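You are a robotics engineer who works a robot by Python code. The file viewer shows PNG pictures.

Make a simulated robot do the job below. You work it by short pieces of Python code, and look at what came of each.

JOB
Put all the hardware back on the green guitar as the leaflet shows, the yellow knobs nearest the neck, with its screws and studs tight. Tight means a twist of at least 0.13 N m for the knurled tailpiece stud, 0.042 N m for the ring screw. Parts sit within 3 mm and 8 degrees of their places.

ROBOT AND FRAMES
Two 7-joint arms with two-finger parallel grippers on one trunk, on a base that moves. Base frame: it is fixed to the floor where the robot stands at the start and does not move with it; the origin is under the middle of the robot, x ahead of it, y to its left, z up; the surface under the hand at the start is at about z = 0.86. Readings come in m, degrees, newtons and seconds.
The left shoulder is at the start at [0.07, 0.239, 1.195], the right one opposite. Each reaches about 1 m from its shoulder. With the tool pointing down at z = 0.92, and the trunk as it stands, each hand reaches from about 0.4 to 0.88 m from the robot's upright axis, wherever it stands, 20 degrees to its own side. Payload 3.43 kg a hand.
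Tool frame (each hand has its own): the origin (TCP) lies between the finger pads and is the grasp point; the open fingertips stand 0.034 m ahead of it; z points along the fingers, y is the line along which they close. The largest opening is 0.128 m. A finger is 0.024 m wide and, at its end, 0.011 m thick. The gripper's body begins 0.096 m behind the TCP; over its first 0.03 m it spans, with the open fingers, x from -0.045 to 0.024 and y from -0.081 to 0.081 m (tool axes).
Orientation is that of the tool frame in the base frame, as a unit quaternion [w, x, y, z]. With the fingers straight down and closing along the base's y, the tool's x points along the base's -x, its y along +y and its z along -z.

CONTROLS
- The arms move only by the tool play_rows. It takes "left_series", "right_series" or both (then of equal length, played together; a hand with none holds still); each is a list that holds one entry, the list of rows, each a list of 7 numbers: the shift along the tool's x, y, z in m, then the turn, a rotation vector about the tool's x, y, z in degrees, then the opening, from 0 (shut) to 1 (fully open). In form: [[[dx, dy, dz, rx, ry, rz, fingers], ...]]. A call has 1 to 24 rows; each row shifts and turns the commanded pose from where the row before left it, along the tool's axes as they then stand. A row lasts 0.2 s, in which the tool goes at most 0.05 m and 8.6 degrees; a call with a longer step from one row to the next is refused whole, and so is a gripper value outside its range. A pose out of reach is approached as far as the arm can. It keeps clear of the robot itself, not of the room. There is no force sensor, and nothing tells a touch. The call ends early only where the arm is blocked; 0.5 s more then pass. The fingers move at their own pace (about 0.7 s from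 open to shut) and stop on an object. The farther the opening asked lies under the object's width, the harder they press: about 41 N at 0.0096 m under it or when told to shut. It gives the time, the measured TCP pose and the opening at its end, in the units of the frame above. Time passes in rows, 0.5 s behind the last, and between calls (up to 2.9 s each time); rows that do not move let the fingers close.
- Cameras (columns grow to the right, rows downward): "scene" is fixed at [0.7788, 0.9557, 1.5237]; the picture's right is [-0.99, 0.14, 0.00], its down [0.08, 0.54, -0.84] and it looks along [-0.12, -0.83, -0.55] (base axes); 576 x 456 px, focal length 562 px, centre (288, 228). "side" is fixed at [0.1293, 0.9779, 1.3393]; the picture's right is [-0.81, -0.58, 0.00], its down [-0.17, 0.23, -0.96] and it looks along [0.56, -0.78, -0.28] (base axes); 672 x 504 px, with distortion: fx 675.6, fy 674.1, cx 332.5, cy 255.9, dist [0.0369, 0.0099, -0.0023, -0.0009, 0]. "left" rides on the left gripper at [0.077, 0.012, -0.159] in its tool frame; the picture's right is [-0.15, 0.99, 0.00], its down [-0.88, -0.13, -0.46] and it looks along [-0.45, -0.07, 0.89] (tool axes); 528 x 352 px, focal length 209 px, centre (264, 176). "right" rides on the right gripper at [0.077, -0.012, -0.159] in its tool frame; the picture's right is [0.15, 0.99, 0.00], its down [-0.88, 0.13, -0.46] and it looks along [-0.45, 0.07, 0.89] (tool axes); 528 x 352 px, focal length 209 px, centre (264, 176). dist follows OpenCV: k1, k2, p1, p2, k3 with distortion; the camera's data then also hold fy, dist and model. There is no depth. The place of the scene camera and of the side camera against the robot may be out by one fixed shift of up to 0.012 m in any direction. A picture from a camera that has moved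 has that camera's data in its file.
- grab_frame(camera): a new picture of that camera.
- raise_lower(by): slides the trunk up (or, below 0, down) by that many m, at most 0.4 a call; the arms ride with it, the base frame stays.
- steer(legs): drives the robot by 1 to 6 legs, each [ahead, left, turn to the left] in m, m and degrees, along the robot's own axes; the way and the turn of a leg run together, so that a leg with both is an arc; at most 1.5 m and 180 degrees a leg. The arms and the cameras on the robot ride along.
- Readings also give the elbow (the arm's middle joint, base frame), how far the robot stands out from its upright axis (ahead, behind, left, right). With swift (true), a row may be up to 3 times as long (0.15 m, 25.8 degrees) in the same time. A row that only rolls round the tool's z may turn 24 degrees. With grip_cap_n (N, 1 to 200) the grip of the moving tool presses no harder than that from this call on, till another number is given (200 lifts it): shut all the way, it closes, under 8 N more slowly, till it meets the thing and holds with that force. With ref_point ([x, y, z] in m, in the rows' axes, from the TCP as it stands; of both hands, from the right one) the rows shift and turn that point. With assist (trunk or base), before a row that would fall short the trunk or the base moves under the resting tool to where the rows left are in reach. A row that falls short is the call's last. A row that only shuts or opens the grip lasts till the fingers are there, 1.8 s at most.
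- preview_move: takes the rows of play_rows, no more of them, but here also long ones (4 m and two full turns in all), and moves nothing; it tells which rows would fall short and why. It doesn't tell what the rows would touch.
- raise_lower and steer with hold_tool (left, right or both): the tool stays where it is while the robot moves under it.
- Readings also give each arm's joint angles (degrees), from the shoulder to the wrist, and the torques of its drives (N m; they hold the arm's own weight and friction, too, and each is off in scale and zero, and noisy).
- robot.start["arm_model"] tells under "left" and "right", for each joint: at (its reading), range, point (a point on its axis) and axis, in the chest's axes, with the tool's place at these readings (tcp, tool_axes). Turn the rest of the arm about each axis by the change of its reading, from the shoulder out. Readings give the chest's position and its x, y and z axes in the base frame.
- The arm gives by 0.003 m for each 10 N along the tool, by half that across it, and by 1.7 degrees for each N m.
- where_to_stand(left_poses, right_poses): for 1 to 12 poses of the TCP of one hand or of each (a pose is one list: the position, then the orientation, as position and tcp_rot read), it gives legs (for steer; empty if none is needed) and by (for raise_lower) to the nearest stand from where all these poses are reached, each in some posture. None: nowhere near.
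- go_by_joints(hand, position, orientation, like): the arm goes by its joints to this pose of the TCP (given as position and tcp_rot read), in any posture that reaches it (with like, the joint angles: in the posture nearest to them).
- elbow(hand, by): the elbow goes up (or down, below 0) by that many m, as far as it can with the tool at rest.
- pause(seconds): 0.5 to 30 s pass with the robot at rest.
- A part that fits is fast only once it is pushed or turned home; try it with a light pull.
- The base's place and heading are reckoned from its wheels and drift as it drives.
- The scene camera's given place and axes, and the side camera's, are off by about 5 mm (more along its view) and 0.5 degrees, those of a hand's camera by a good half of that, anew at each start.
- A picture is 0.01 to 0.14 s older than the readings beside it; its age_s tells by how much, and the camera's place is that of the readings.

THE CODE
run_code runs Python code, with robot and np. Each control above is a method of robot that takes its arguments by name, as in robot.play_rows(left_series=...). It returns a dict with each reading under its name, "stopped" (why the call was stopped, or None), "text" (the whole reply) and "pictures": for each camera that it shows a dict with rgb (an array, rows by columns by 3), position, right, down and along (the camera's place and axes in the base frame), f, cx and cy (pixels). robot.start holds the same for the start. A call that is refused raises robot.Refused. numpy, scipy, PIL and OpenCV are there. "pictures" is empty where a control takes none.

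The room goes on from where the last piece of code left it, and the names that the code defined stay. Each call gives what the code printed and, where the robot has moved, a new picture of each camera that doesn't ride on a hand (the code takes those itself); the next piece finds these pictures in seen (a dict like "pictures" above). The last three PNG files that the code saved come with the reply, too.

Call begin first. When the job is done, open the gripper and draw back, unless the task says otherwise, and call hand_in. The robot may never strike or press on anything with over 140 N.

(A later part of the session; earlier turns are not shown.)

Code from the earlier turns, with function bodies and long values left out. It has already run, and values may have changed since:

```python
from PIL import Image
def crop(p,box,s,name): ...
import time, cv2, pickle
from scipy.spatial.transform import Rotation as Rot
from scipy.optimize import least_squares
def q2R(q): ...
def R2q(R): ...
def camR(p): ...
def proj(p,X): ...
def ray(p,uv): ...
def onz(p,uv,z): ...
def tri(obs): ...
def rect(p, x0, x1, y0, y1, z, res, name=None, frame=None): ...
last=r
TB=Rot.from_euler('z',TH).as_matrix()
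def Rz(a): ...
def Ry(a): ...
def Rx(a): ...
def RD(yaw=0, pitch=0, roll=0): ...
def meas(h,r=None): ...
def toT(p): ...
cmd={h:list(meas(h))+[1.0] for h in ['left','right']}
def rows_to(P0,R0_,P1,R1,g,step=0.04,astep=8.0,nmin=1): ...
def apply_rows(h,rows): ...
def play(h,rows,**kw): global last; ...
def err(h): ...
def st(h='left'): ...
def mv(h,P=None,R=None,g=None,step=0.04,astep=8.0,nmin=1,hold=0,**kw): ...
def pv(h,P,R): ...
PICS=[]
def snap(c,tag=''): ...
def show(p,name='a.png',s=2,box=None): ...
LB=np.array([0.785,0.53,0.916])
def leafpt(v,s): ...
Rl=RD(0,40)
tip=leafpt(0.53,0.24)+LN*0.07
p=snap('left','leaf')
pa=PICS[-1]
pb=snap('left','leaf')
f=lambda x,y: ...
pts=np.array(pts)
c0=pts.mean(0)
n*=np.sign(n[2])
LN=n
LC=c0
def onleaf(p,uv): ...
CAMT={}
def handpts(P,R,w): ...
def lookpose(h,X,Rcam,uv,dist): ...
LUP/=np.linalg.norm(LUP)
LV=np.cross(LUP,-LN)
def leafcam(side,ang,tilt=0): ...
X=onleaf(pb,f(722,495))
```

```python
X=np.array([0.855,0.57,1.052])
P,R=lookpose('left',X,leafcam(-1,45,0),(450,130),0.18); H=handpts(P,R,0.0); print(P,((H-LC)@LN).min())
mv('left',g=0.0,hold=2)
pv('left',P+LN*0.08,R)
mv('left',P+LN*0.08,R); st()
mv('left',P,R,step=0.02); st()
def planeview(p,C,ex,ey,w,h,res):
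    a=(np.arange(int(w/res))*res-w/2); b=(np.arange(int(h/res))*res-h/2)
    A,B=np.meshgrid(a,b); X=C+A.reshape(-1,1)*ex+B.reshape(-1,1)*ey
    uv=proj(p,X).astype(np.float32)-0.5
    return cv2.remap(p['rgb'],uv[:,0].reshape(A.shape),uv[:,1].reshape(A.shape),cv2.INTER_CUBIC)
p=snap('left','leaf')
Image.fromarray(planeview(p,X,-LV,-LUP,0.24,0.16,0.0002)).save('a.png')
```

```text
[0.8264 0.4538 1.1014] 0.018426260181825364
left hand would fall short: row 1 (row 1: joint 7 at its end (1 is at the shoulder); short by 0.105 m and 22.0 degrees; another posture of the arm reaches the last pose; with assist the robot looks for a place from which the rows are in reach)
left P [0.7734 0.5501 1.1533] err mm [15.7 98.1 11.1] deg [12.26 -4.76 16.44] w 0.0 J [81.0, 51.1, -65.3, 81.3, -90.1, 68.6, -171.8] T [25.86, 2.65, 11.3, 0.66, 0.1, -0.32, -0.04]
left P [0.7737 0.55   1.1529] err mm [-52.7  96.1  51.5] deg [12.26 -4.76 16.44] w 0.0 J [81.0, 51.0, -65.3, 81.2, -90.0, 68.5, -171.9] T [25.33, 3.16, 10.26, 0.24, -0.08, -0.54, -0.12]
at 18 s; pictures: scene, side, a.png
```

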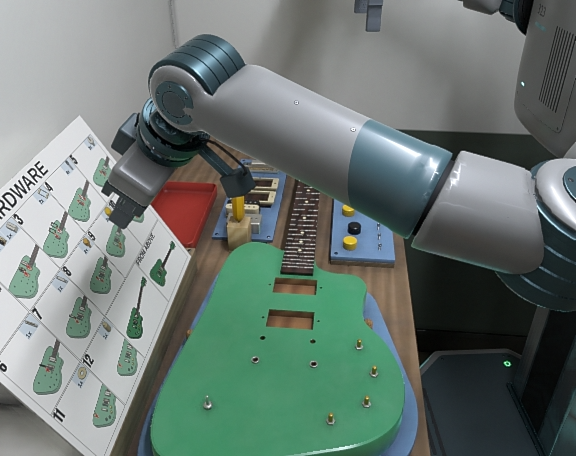

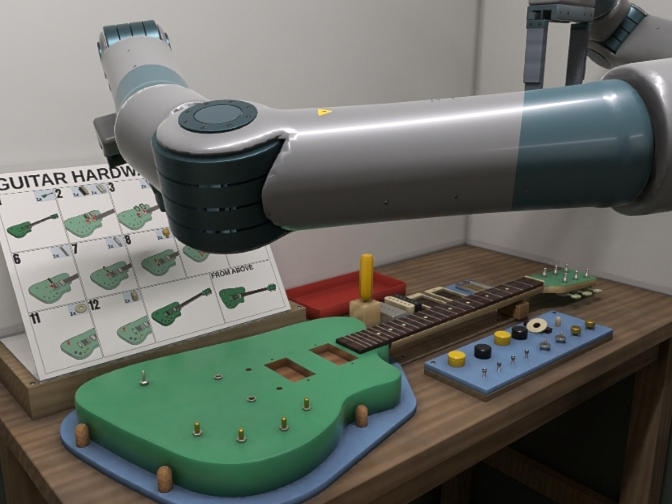

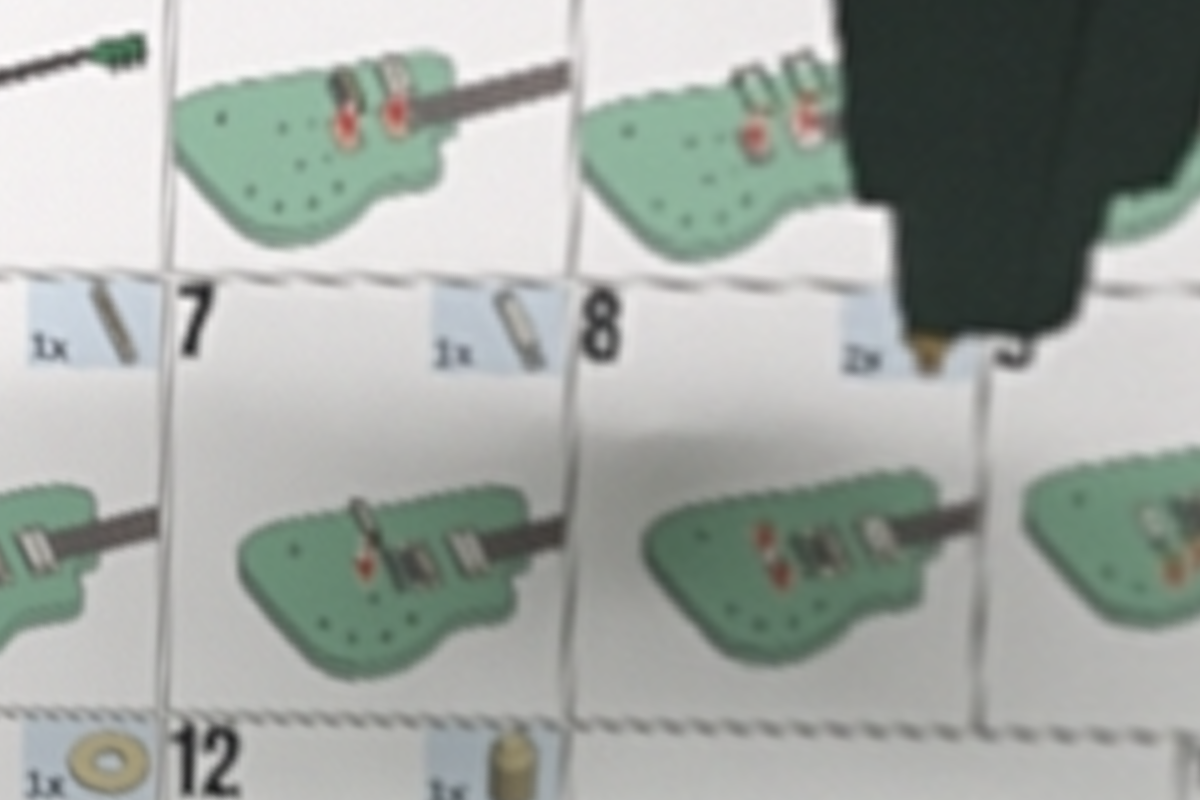

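```python
print(last['text'][:300]); print(last['stopped'])
ERRS={'left':[],'right':[]}
def resync(h):
    P,R=meas(h); cmd[h][0]=P; cmd[h][1]=R; ERRS[h].clear()
def play(h,rows,check=True,tol=0.007,**kw):
    global last
    for i in range(0,len(rows),24):
        ch=rows[i:i+24]
        if check:
            t=robot.preview_move(**{h+'_series':[ch]})['text']
            if 'fall short' in t and 'would fall short' in t:
                raise RuntimeError('preview: '+t)
        r=robot.play_rows(**{h+'_series':[ch]},**kw); last=r
        apply_rows(h,ch)
        e=err(h)
        if r['stopped'] or not r['text'].startswith('t:') or np.linalg.norm(e[0])>tol*1000 or np.linalg.norm(e[1])>3:
            print('TROUBLE',r['stopped'],e); print(r['text'][:300])
            raise RuntimeError('stopped or short')
        ERRS[h].append(np.r_[e[0],e[1]])
    return r
resync('left')
print(robot.preview_move(left_series=[[[0,0,-0.01,0,0,-5,0]]])['text'])
X=np.array([0.8827,0.6172,1.1015])
for side,uv in[(1,(75,150))]:
  for tilt in (0,10):
    P,R=lookpose('left',X,leafcam(side,45,tilt),uv,0.17); H=handpts(P,R,0.0); print(P,R[:,2],((H-LC)@LN).min(),np.argmin((H-LC)@LN))
    pv('left',P+LN*0.06,R)
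```

```text
t: 17.9
left_position: [0.8856, 0.3418, 1.1529]
left_tcp_rot: [0.274, 0.205, 0.921, -0.186]
left_gripper_width: 0.0
left_joint angles: [81.0, 51.0, -65.3, 81.2, -90.0, 68.5, -171.9]
left_joint torques: [25.33, 3.16, 10.26, 0.24, -0.08, -0.54, -0.12]
left_elbow: [0.4905, 0.6035, 1.25]
left hand out o
None
every row is in reach
[0.8486 0.7328 1.1346] [ 0.2912  0.6382 -0.7126] 0.011345124631598882 0
every row is in reach
[0.8448 0.7337 1.1262] [ 0.1613  0.5692 -0.8062] 0.011163136741077814 0
every row is in reach
at 18 s; pictures: scene, side
```

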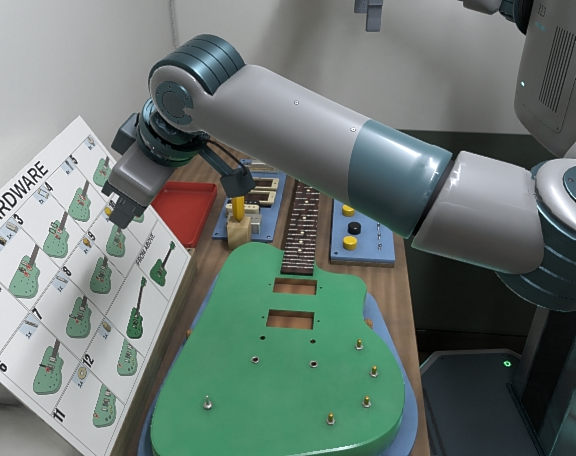

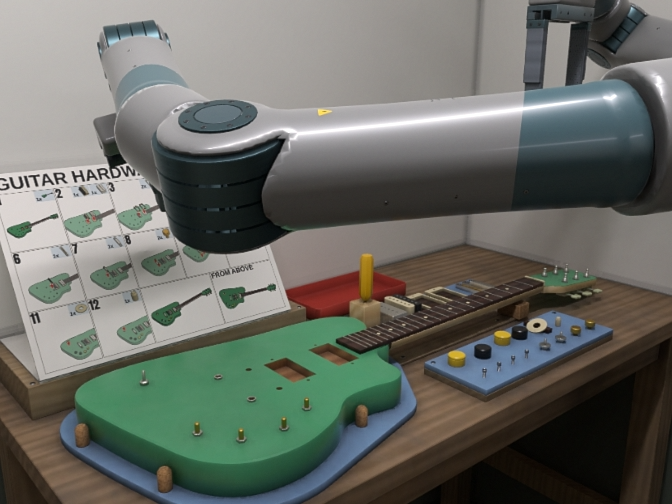

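```python
print(last['text'][280:600])
outs=[]
for k,X in enumerate([np.array([0.8827,0.6172,1.1015]),np.array([0.8465,0.4508,1.033])]):
    P,R=lookpose('left',X,leafcam(1,45,0),(75,150),0.178); H=handpts(P,R,0.0); print(((H-LC)@LN).min(),H[:,2].min())
    mv('left',P+LN*0.05,R); st()
    mv('left',P,R,step=0.02); st()
    p=snap('left','leaf')
    outs.append(planeview(p,X+LUP*0.01,-LV,-LUP,0.12,0.08,0.00012))
    mv('left',P+LN*0.05,R)
Image.fromarray(np.vstack(outs)).save('a.png')
```

```text
.25]
left hand out of reach, approached as far as the arm can: row 1 (row 1: joint 7 at its end (1 is at the shoulder); short by 0.019 m and 0.0 degrees)
right_position: [0.4777, -0.0915, 1.2875]
right_tcp_rot: [-0.001, 0.052, 0.999, 0.0]
right_gripper_width: 0.1282
right_joint angles: [100.8, 31.3, -58.5, 122.4, -60.1
0.019301477573628573 1.1043457793568394
left P [0.7992 0.7336 1.164 ] err mm [-0.   2.6 -0.9] deg [ 0.03  0.05 -0.01] w 0.0 J [91.0, 39.6, -82.6, 65.3, -136.9, 90.1, -123.1] T [29.44, 0.7, 8.92, 0.05, -1.06, 0.0, -0.02]
left P [0.8421 0.733  1.1381] err mm [-0.   0.8 -1.2] deg [ 0.03  0.05 -0.01] w 0.0 J [90.7, 32.1, -83.7, 50.3, -137.0, 83.4, -127.0] T [31.19, 1.25, 7.79, 0.14, -0.97, -0.02, 0.05]
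0.019285400818535792 1.0358457793568394
left P [0.7621 0.5634 1.095 ] err mm [-0.9 -1.3 -1.4] deg [ 0.03  0.05 -0.01] w 0.0 J [87.4, 34.5, -88.2, 86.1, -135.5, 102.9, -99.3] T [29.35, 0.4, 10.33, -0.28, -1.0, 0.38, -0.05]
left P [0.8061 0.5675 1.0702] err mm [ 0.2  1.7 -0.6] deg [ 0.15  0.13 -0.07] w 0.0 J [86.9, 29.6, -89.3, 74.5, -136.4, 97.2, -102.9] T [30.87, 1.25, 10.06, -0.06, -1.01, 0.35, 0.0]
at 28 s; pictures: scene, side, a.png
```

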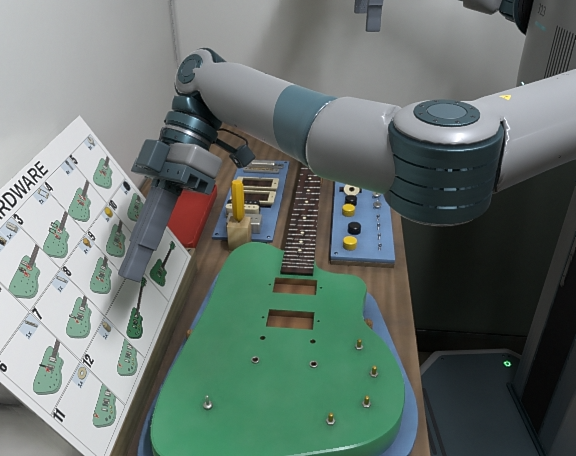

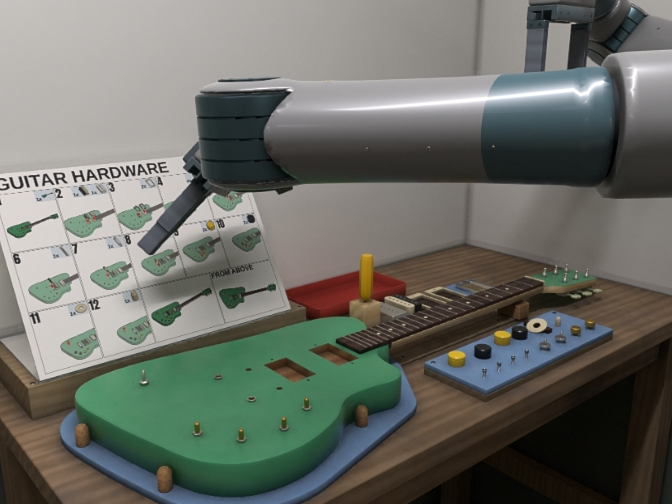

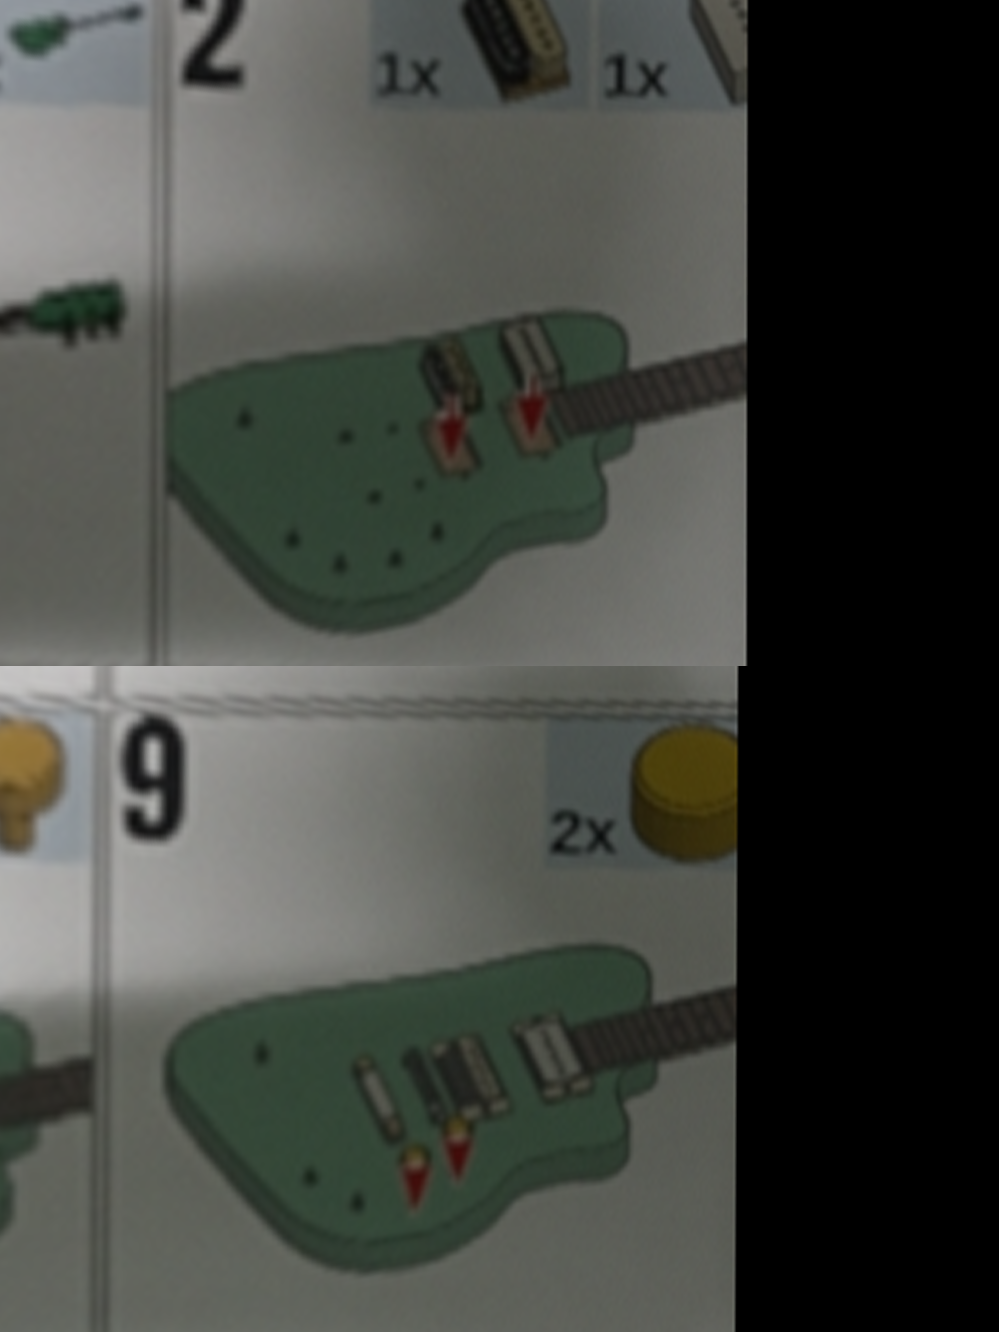

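```python
def bright(im,pct=97):
    im=im.astype(float); return np.clip((im/np.percentile(im,pct))**0.8*245,0,255).astype(np.uint8)
X2=np.array([0.8827,0.6172,1.1015])
outs=[]
for k,(dv,ds) in enumerate([(-0.025,0.025),(-0.105,0.025),(-0.185,0.025),(-0.26,0.025),(0.06,-0.06),(-0.025,-0.06)]):
    X=X2+LV*dv+LUP*ds
    P,R=lookpose('left',X,leafcam(1,45,0),(75,150),0.178)
    try:
        mv('left',P+LN*0.02,R)
        mv('left',P,R,step=0.02)
    except RuntimeError as e:
        print(k,e); continue
    p=snap('left','leaf')
    outs.append(bright(planeview(p,X+LV*0.008,-LV,-LUP,0.084,0.084,0.00014)))
    mv('left',P+LN*0.02,R)
while len(outs)<6: outs.append(outs[0]*0)
Image.fromarray(np.vstack([np.hstack(outs[:3]),np.hstack(outs[3:])])).save('a.png')
```

```text
at 49 s; pictures: scene, side, a.png
```

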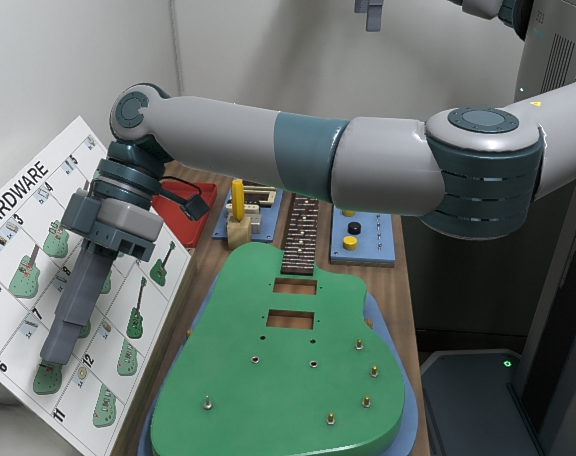

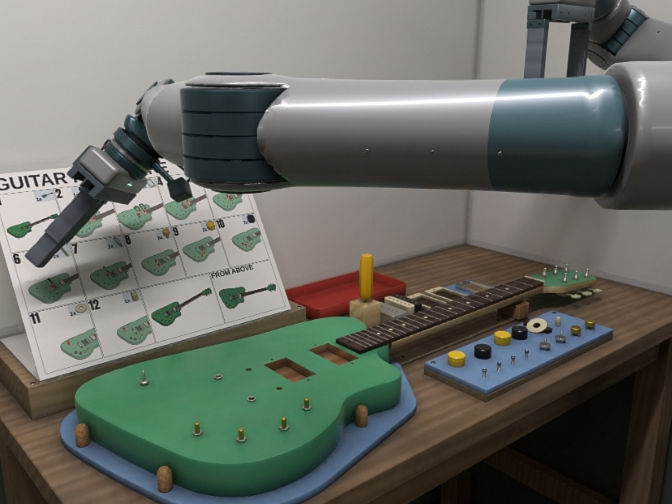

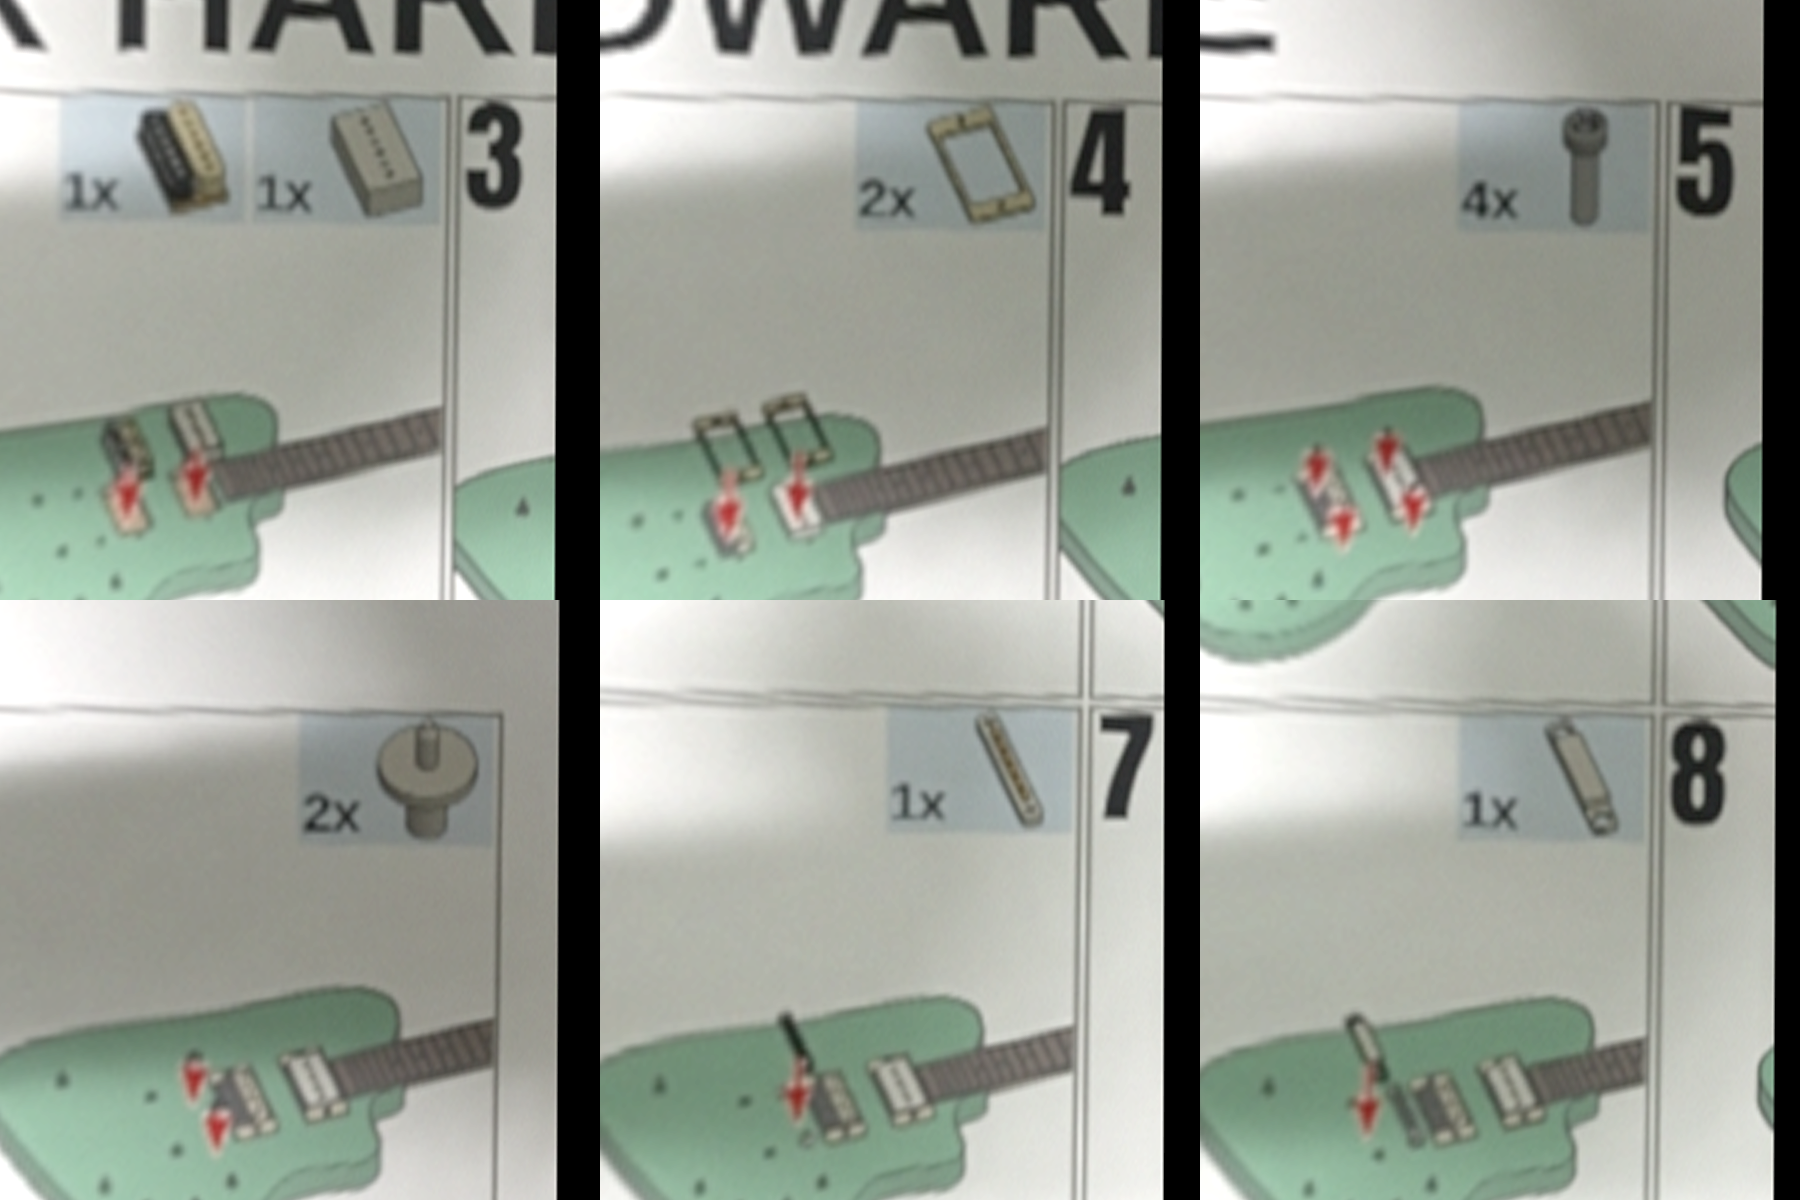

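```python
def play(h,rows,check=True,tol=0.007,**kw):
    global last
    for i in range(0,len(rows),24):
        ch=rows[i:i+24]
        if check:
            t=robot.preview_move(**{h+'_series':[ch]})['text']
            if 'every row is in reach' not in t: raise RuntimeError('preview: '+t)
        r=robot.play_rows(**{h+'_series':[ch]},**kw); last=r
        apply_rows(h,ch)
        e=err(h)
        if r['stopped'] or 'out of reach' in r['text'] or np.linalg.norm(e[0])>tol*1000 or np.linalg.norm(e[1])>3:
            print('TROUBLE',r['stopped'],e); print([l for l in r['text'].split('\n') if not l.startswith(('left_','right_','chest','stands','robot','trunk'))])
            raise RuntimeError('stopped or short')
        ERRS[h].append(np.r_[e[0],e[1]])
    return r
print(np.mean(ERRS['left'],0),np.std(ERRS['left'],0),len(ERRS['left']))
mv('left',cmd['left'][0]+LN*0.06)
mv('left',[0.60,0.60,1.10],RD(0)); mv('left',g=1.0,hold=1)
YAW={'left':0.0}
def goto(P=None,yaw=None,pitch=0,g=None,h='left',step=0.04,**kw):
    # yaw is tracked continuously so that big rolls go the right way round
    y0=YAW[h]; y1=y0 if yaw is None else yaw
    P0,R0_,g0=cmd[h]; P=P0 if P is None else np.array(P,float); g=g0 if g is None else g
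    n=int(np.ceil(abs(y1-y0)/120)) or 1
    rows=[];Pa,Ra=P0,R0_
    for i in range(1,n+1):
        Pb=P0+(P-P0)*i/n; Rb=RD(y0+(y1-y0)*i/n,pitch)
        rows+=rows_to(Pa,Ra,Pb,Rb,g,step); Pa,Ra=Pb,Rb
    r=play(h,rows,**kw); YAW[h]=y1; return r
CAL=[]
for yaw,P in [(0,[0.58,0.54,0.99]),(0,[0.62,0.46,1.03]),(60,[0.56,0.58,1.0]),(90,[0.58,0.50,0.99]),(135,[0.6,0.52,1.04]),(180,[0.58,0.54,0.99]),(180,[0.55,0.47,1.0]),(225,[0.58,0.5,1.03]),(270,[0.58,0.48,0.99])]:
    goto(P,yaw); mv('left',hold=1); CAL.append(snap('left','cal')); print(yaw,err('left'),last['left_joint angles'])
im=np.vstack([np.hstack([CAL[3*i+j]['rgb'] for j in range(3)]) for i in range(3)]); Image.fromarray(im).save('a.png')
```

```text
[ 0.5509  0.4763 -1.2051  0.1161  0.0009 -0.1299] [0.6962 0.937  0.7503 0.0642 0.087  0.0911] 24
0 (array([ 0.3302,  0.694 , -0.8   ]), array([-0.0709, -0.3554, -0.0638])) [81.9, 56.8, -85.4, 104.4, -95.2, 88.6, -140.9]
0 (array([ 1.3192,  1.6697, -2.    ]), array([-0.0852, -0.2417, -0.0638])) [86.2, 46.1, -85.1, 101.1, -92.5, 92.4, -133.6]
60 (array([ 0.7886,  1.3262, -3.    ]), array([ 0.0471, -0.252 , -0.2663])) [84.3, 61.9, -86.5, 104.8, -93.3, 88.8, -85.7]
90 (array([ 1.1926,  0.8732, -2.7   ]), array([-0.    , -0.    ,  0.0098])) [84.0, 53.3, -87.8, 106.6, -94.4, 88.5, -45.2]
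135 (array([ 1.8822,  1.7297, -3.3   ]), array([ 0.13  , -0.3923, -0.1898])) [86.3, 53.1, -84.3, 102.0, -92.1, 92.8, -4.7]
180 (array([ 0.4955,  1.6649, -2.8   ]), array([-0.0143,  0.1137, -0.4048])) [83.8, 56.6, -87.3, 104.0, -94.1, 88.3, 38.7]
180 (array([ 0.4728,  2.4033, -0.8   ]), array([ 0.1423, -0.2133,  0.2775])) [83.2, 53.7, -86.7, 114.1, -94.9, 89.5, 52.1]
225 (array([ 2.1617,  1.1202, -2.9   ]), array([ 0.1991,  0.1134, -0.2099])) [86.7, 53.4, -85.7, 106.9, -91.7, 92.3, 89.9]
270 (array([ 2.0609,  0.8678, -0.9   ]), array([-0.    , -0.    , -0.4929])) [80.8, 51.5, -85.2, 107.6, -96.4, 89.4, 137.2]
at 72 s; pictures: scene, side, a.png
```

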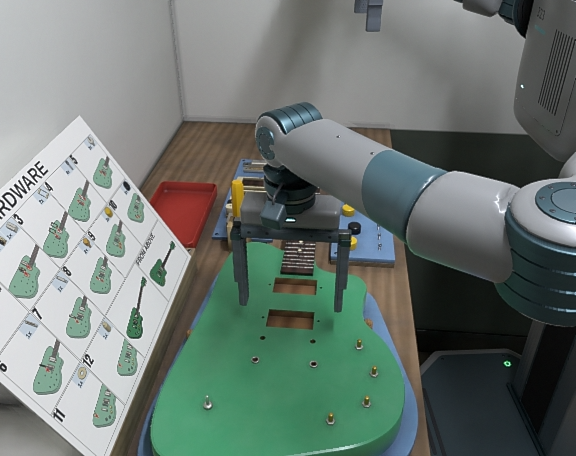

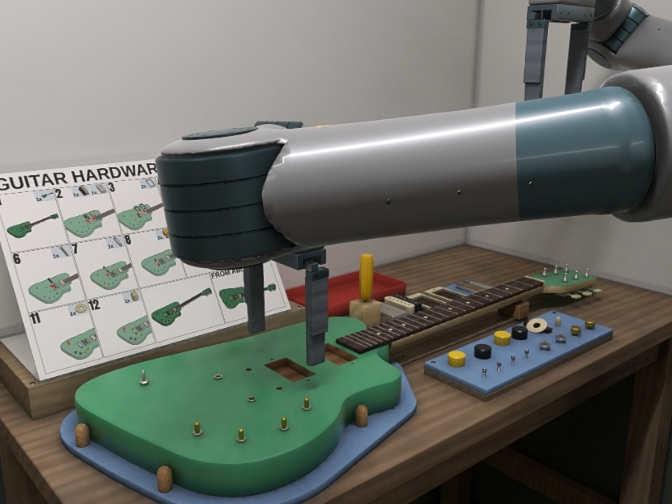

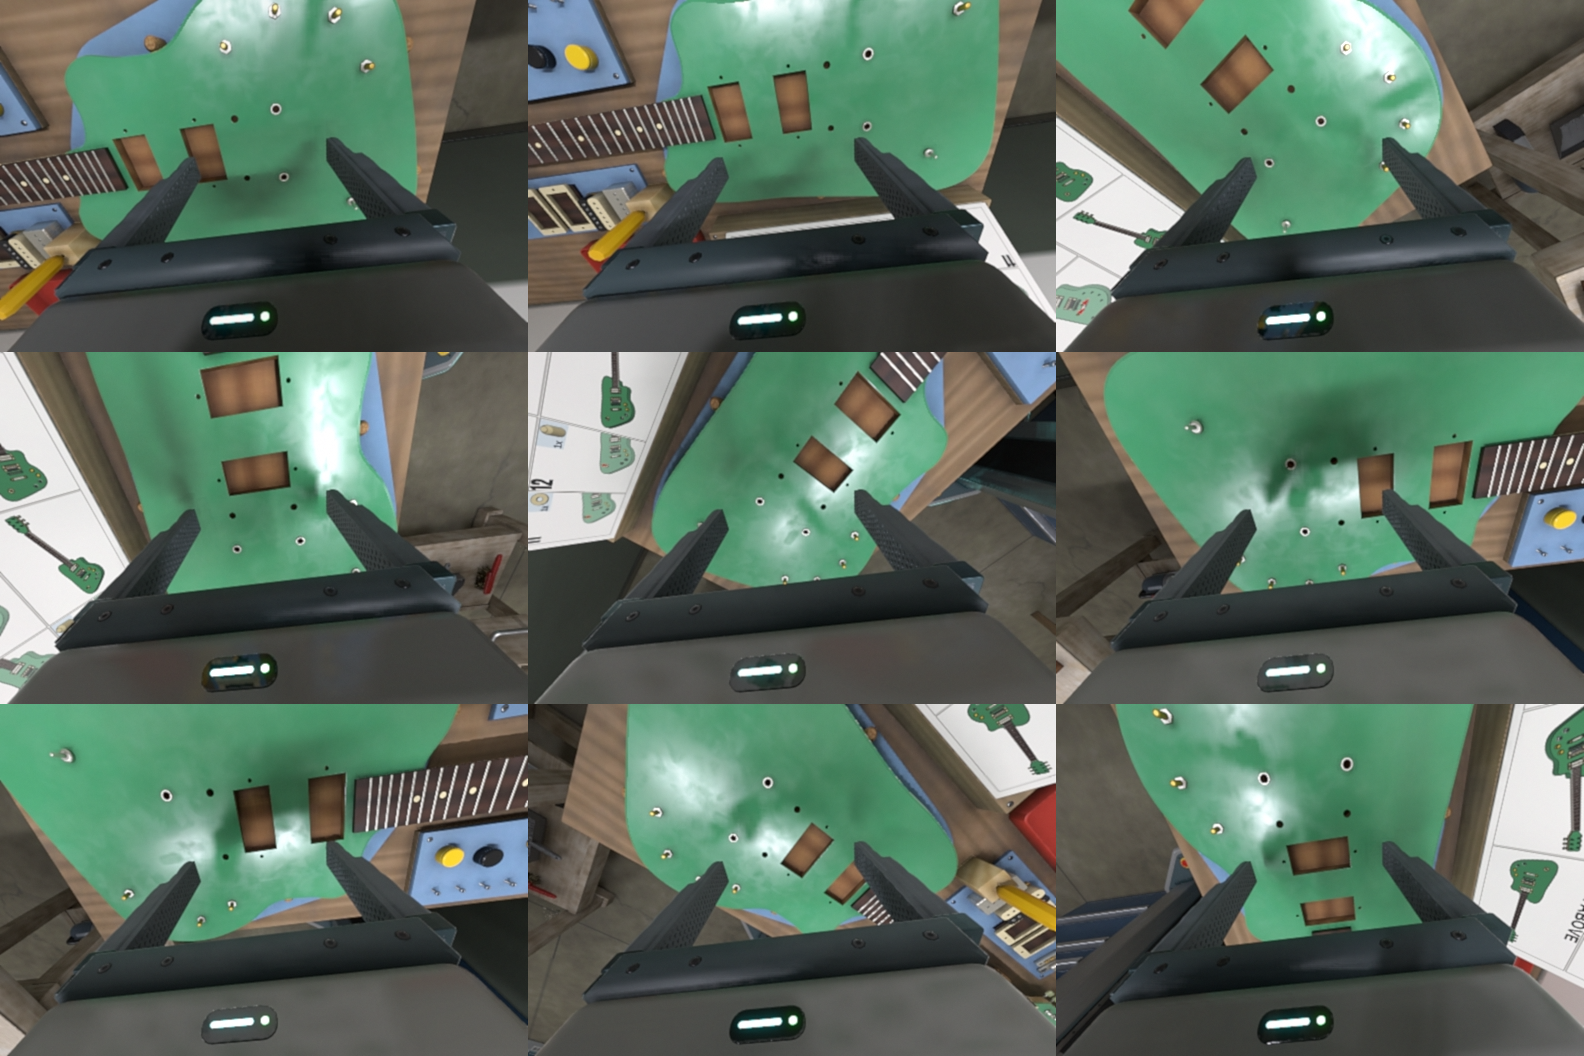

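```python
def blob(p,uv,r=4,sign=-1,chan=None,search=3):
    im=p['rgb'].astype(float); g=im[...,1] if chan is None else im@np.array(chan)
    x,y=int(uv[0]),int(uv[1])
    if x<r+search+1 or y<r+search+1 or x>g.shape[1]-r-search-2 or y>g.shape[0]-r-search-2: return None
    dg=cv2.GaussianBlur(g,(0,0),1.0)-cv2.GaussianBlur(g,(0,0),3.0)
    w=sign*dg[y-search:y+search+1,x-search:x+search+1]; j,i=np.unravel_index(np.argmax(w),w.shape); x+=i-search; y+=j-search
    W=g[y-r:y+r+1,x-r:x+r+1]; yy,xx=np.mgrid[-r:r+1,-r:r+1]
    def m(q):
        d=np.sqrt((q[3]*(xx-q[0])+q[5]*(yy-q[1]))**2+(q[4]*(yy-q[1]))**2)
        return q[6]+q[7]*xx+q[8]*yy+q[2]*np.exp(-0.5*d**q[9])
    s=least_squares(lambda q:(m(q)-W).ravel(),[0,0,sign*60,0.7,0.7,0,np.median(W),0,0,2.2],bounds=([-2,-2,-500,.1,.1,-1,-100,-50,-50,1.5],[2,2,500,2,2,1,400,50,50,5]))
    q=s.x; rms=np.sqrt(np.mean(s.fun**2))
    return np.array([x+q[0]+0.5,y+q[1]+0.5]),q[2],rms,q[6]
names=['nN','nF','bN','bF','pN','pF','sN','sF']
g1=[(193,77),(210,146),(259,67),(271,138),(299,65),(303,128),(340,54),(339,126)]
g3=[(288,28),(198,45),(295,115),(218,128),(294,155),(233,163),(300,189),(237,197)]
F={n:tri([(CAL[1],a),(CAL[3],b)])[0] for n,a,b in zip(names,g1,g3)}
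print(F)
OBS=[]
for p in CAL:
    for n in names:
        b=blob(p,proj(p,F[n])[0],r=4 if n[0]!='s' else 3,search=4)
        if b is not None and abs(b[1])>25 and b[2]<0.12*abs(b[1]) and b[3]>70: OBS.append((p,n,b[0]))
print(len(OBS))
def campose(h,P,R,he):
    return P+R@(CAMT[h][0]+he[:3]*1e-3), R@CAMT[h][1]@Rot.from_rotvec(he[3:6],degrees=True).as_matrix()
def mkcam(h,P,R,he,f=208.7):
    C,Rc=campose(h,P,R,he); return dict(position=C,right=Rc[:,0],down=Rc[:,1],along=Rc[:,2],f=f,cx=264.,cy=176.)
def ba(OBS,F,src,sp=None,sr=None,h='left',fitf=False,verbose=True):
    ns=sorted({o[1] for o in OBS}); ids=sorted({o[0]['id'] for o in OBS})
    def unpack(x):
        he=x[:6]; f=208.7+(x[6] if fitf else 0); pts={n:x[7+3*i:10+3*i]*1e-3 for i,n in enumerate(ns)}
        dv={k:x[7+3*len(ns)+6*i:13+3*len(ns)+6*i] for i,k in enumerate(ids)}
        return he,f,pts,dv
    def res(x):
        he,f,pts,dv=unpack(x); cams={}
        for k in ids:
            P,R=src(PICS[k]); d=dv[k]
            cams[k]=mkcam(h,P+d[:3]*1e-3,Rot.from_rotvec(d[3:],degrees=True).as_matrix()@R,he,f)
        r=[(proj(cams[p['id']],pts[n])[0]-uv)/0.15 for p,n,uv in OBS]
        return np.concatenate(r+[dv[k][:3]/sp for k in ids]+[dv[k][3:]/sr for k in ids]+[he[:3]/4,he[3:]/0.5,x[6:7]/3])
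    x0=np.r_[np.zeros(7),np.concatenate([F[n]*1e3 for n in ns]),np.zeros(6*len(ids))]
    s=least_squares(res,x0,loss='soft_l1'); he,f,pts,dv=unpack(s.x)
    r=s.fun[:2*len(OBS)].reshape(-1,2)*0.15
    if verbose:
        print('he',he.round(2),'f',round(f,2),'rms px',np.sqrt((r**2).mean()).round(3),'max',abs(r).max().round(2),'cost',round(s.cost,1))
        D=np.array([dv[k] for k in ids]); print('dev std',D.std(0).round(2))
    return he,f,pts,dv,r
for nm,src in [('cmd',lambda p:p['cmd'][:2]),('meas',lambda p:p['tcp']),('cmdP measR',lambda p:(p['cmd'][0],p['tcp'][1]))]:
    print(nm); he,f_,pts,dv,r=ba(OBS,F,src,0.7,0.2)
    print(np.array(list(dv.values())).round(2))
print(pts)
```

```text
{'nN': array([0.5419, 0.3928, 0.9215]), 'nF': array([0.6177, 0.3975, 0.9482]), 'bN': array([0.5427, 0.469 , 0.9236]), 'bF': array([0.6256, 0.4709, 0.9232]), 'pN': array([0.5474, 0.5133, 0.9234]), 'pF': array([0.6183, 0.5128, 0.9241]), 'sN': array([0.5437, 0.5577, 0.9256]), 'sF': array([0.6222, 0.5571, 0.9269])}
59
cmd
he [ 2.64  1.88 -0.12 -0.51  0.09  0.41] f 208.7 rms px 1.744 max 11.64 cost 417.3
dev std [2.03 1.44 4.28 0.28 0.06 1.34]
[[ -0.27  -0.35   0.87   0.1   -0.05  -0.01]
 [  0.09   0.62  -0.02   0.36   0.01   0.  ]
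 [  0.52  -0.02   0.21  -0.08  -0.06  -0.1 ]
 [  0.05  -0.2   -0.59  -0.07   0.04   0.02]
 [ -0.12  -0.46  -1.76   0.02  -0.12   0.06]
 [ -6.28   4.38 -13.2   -0.08  -0.04   4.05]
 [ -0.06  -0.38   0.15   0.72   0.03   0.24]
 [  0.67   0.04   0.3   -0.17   0.    -0.57]
 [  0.07   0.06   1.81  -0.14   0.12  -0.64]]
meas
he [ 2.45  1.64 -0.08 -0.46  0.18  0.26] f 208.7 rms px 1.743 max 11.63 cost 413.9
dev std [1.71 1.43 3.96 0.21 0.08 1.39]
[[  0.23   0.06  -0.17   0.22  -0.03   0.01]
 [ -0.09   0.33   0.13   0.34   0.03   0.01]
 [  0.71  -0.16   0.89  -0.17  -0.11   0.06]
 [  0.34   0.     0.07  -0.04  -0.03  -0.02]
 [ -1.    -1.06  -0.35  -0.04   0.     0.18]
 [ -5.09   3.97 -12.36  -0.09  -0.05   4.34]
 [  0.73  -1.26  -0.96   0.34   0.01  -0.08]
 [  0.21  -0.06   0.79  -0.24   0.05  -0.43]
 [ -0.45   0.42   0.64  -0.12   0.19  -0.23]]
cmdP measR
he [ 2.6   1.85 -0.25 -0.47  0.13  0.4 ] f 208.7 rms px 1.738 max 11.63 cost 415.6
dev std [1.94 1.53 4.27 0.28 0.06 1.41]
[[ -0.37  -0.33   0.79   0.11  -0.02  -0.03]
 [ -0.03   0.54   0.18   0.4    0.04  -0.  ]
 [  0.62   0.04   0.21  -0.1   -0.07   0.06]
 [  0.38  -0.17  -0.52  -0.04  -0.02  -0.03]
 [ -0.37  -0.52  -1.43   0.01  -0.05   0.15]
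 [ -5.88   4.67 -13.17  -0.09  -0.05   4.38]
 [ -0.07  -0.38  -0.02   0.69   0.06  -0.02]
 [  0.9   -0.05   0.22  -0.22  -0.02  -0.44]
 [  0.09   0.11   1.8   -0.13   0.11  -0.24]]
{'bF': array([0.6231, 0.4719, 0.9218]), 'bN': array([0.5392, 0.4721, 0.9208]), 'nF': array([0.6227, 0.393 , 0.9212]), 'nN': array([0.5389, 0.393 , 0.9198]), 'pF': array([0.6179, 0.5152, 0.9218]), 'pN': array([0.5448, 0.5157, 0.9215]), 'sF': array([0.622 , 0.5607, 0.9251]), 'sN': array([0.541 , 0.5613, 0.9241])}
at 72 s; pictures: none, as the robot has not moved
```

```python
F=dict(pts); HE={'left':he.copy()}
def cam(p,mode='cmd'):
    if p['cam'] not in HE: return p
    P,R=(p['cmd'][0],p['cmd'][1]) if mode=='cmd' else p['tcp']
    if 'dev' in p and mode=='cmd': P=P+p['dev'][:3]*1e-3; R=Rot.from_rotvec(p['dev'][3:],degrees=True).as_matrix()@R
    c=mkcam(p['cam'],P,R,HE[p['cam']]); c['rgb']=p['rgb']; return c
def detect(ps,F,names):
    O=[]
    for p in ps:
        c=cam(p)
        for n in names:
            uv=proj(c,F[n])[0]; b=blob(p,uv,r=4 if n[0]!='s' else 3,search=3)
            if b is not None and abs(b[1])>25 and b[2]<0.12*abs(b[1]) and b[3]>70 and np.linalg.norm(b[0]-uv)<3.5: O.append((p,n,b[0]))
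    return O
OBS=detect(CAL,F,names); print(len(OBS))
he,f_,pts,dv,r=ba(OBS,F,lambda p:p['cmd'][:2],0.7,0.2)
OBS=[o for o,e in zip(OBS,r) if np.linalg.norm(e)<0.6]; print(len(OBS))
for nm,src in [('meas',lambda p:p['tcp']),('cmdP measR',lambda p:(p['cmd'][0],p['tcp'][1])),('cmd',lambda p:p['cmd'][:2])]:
    print(nm); he,f_,pts,dv,r=ba(OBS,F,src,0.7,0.2)
    print(np.array(list(dv.values())).round(2))
print(pts)
he,f_,pts,dv,r=ba(OBS,F,src,0.7,0.2,fitf=True)
```

```text
65
he [ 1.42  2.36  0.13 -0.09  0.07  0.26] f 208.7 rms px 0.049 max 0.2 cost 13.1
dev std [0.38 0.28 0.5  0.05 0.08 0.14]
65
meas
he [ 1.28  1.85  0.02 -0.04  0.27  0.04] f 208.7 rms px 0.048 max 0.21 cost 12.6
dev std [0.5  0.24 0.62 0.05 0.07 0.08]
[[-0.2   0.24 -0.16  0.01  0.08 -0.01]
 [ 0.06  0.24  0.21  0.09 -0.05 -0.04]
 [ 0.52  0.03  0.44 -0.05 -0.13  0.04]
 [ 0.64  0.12 -0.01 -0.02 -0.05 -0.13]
 [-0.79 -0.09  0.13 -0.05  0.06  0.02]
 [ 0.25 -0.39  0.24 -0.04  0.04  0.04]
 [ 0.39 -0.44 -1.1  -0.05  0.03 -0.08]
 [-0.32 -0.    0.56  0.    0.02  0.01]
 [-0.79  0.21 -1.32  0.03  0.05  0.16]]
cmdP measR
he [ 1.33  2.07 -0.03 -0.03  0.18  0.18] f 208.7 rms px 0.048 max 0.21 cost 11.3
dev std [0.45 0.26 0.48 0.05 0.06 0.08]
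[[-1.   -0.11  0.99 -0.05  0.09 -0.03]
 [ 0.09  0.4   0.48  0.12 -0.04 -0.04]
 [ 0.2   0.21 -0.16  0.01 -0.06  0.04]
 [ 0.54 -0.44 -0.49 -0.03 -0.02 -0.13]
 [-0.13  0.03 -0.65 -0.   -0.    0.02]
 [-0.17 -0.11 -0.21  0.02  0.06  0.03]
 [-0.36  0.38  0.23  0.03  0.06 -0.08]
 [ 0.58 -0.16  0.16 -0.02 -0.11  0.02]
 [ 0.04 -0.17 -0.1   0.01  0.    0.17]]
cmd
he [ 1.42  2.36  0.13 -0.09  0.07  0.26] f 208.7 rms px 0.049 max 0.2 cost 13.1
dev std [0.38 0.28 0.5  0.05 0.08 0.14]
[[-0.87 -0.12  0.99 -0.04  0.03  0.05]
 [ 0.22  0.46  0.35  0.1  -0.08  0.04]
 [ 0.15  0.22 -0.16  0.02 -0.06 -0.07]
 [ 0.27 -0.48 -0.51 -0.06  0.06  0.02]
 [ 0.13  0.03 -0.82  0.01 -0.12 -0.  ]
 [-0.37 -0.25 -0.17 -0.05  0.18 -0.2 ]
 [-0.27  0.34  0.35  0.05  0.01  0.34]
 [ 0.43  0.01  0.21  0.02 -0.06 -0.  ]
 [ 0.01 -0.2  -0.14  0.02  0.01 -0.14]]
{'bF': array([0.6233, 0.4718, 0.9183]), 'bN': array([0.5385, 0.4718, 0.9183]), 'nF': array([0.6232, 0.392 , 0.9181]), 'nN': array([0.5384, 0.3919, 0.9183]), 'pF': array([0.6178, 0.5156, 0.9183]), 'pN': array([0.544 , 0.5156, 0.9184]), 'sF': array([0.6217, 0.5614, 0.9215]), 'sN': array([0.54  , 0.5615, 0.9213])}
he [ 1.4   2.36  0.13 -0.09  0.07  0.26] f 208.67 rms px 0.049 max 0.2 cost 13.1
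dev std [0.38 0.28 0.5  0.05 0.08 0.14]
at 72 s; pictures: none, as the robot has not moved
```

```python
he,f_,pts,dv,r=ba(OBS,F,lambda p:p['cmd'][:2],0.7,0.2,verbose=False)
HE['left']=he.copy(); F.update(pts)
for k,d in dv.items(): PICS[k]['dev']=d
goto([0.56,0.62,1.08],90)
resync('right'); YAW['right']=0
RS=[]
for yaw,P in [(0,[0.50,0.10,1.0]),(0,[0.48,0.0,0.97]),(0,[0.68,0.02,1.0])]:
    goto([P[0],P[1],max(cmd['right'][0][2],1.05)] if len(RS) else [P[0],P[1],1.1],yaw,h='right')
    goto(P,yaw,h='right'); mv('right',hold=1); RS.append(snap('right','tray')); st('right'); print(TB.T@last['right_elbow'])
for p,n in zip(RS,'abc'): show(p,n+'.png',3,(0,0,528,260))
```

```text
right P [0.4999 0.0985 1.0007] err mm [-0.1 -1.5  0.7] deg [ 0.24 -0.09  0.05] w 0.1282 J [85.4, 27.8, -90.2, 127.4, -95.0, 90.4, -72.2] T [21.84, 0.26, 9.07, 0.99, -0.11, -0.13, 0.0]
[ 0.563  -0.2354  1.2416]
right P [ 0.4794 -0.0015  0.9718] err mm [-0.6 -1.5  1.8] deg [ 0.24 -0.09  0.05] w 0.1282 J [83.3, 43.0, -91.8, 138.2, -98.4, 89.1, -76.5] T [18.47, 1.26, 8.13, 1.03, -0.19, -0.15, 0.05]
[ 0.5233 -0.3404  1.2154]
right P [0.6779 0.0185 1.0009] err mm [-2.1 -1.5  0.9] deg [0.23 0.03 0.05] w 0.1282 J [85.8, 36.7, -88.8, 101.7, -93.7, 89.1, -106.8] T [23.46, 0.93, 9.63, 0.42, -0.28, -0.2, 0.1]
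[ 0.5475 -0.2983  1.2452]
at 88 s; pictures: scene, side, a.png, b.png, c.png
```

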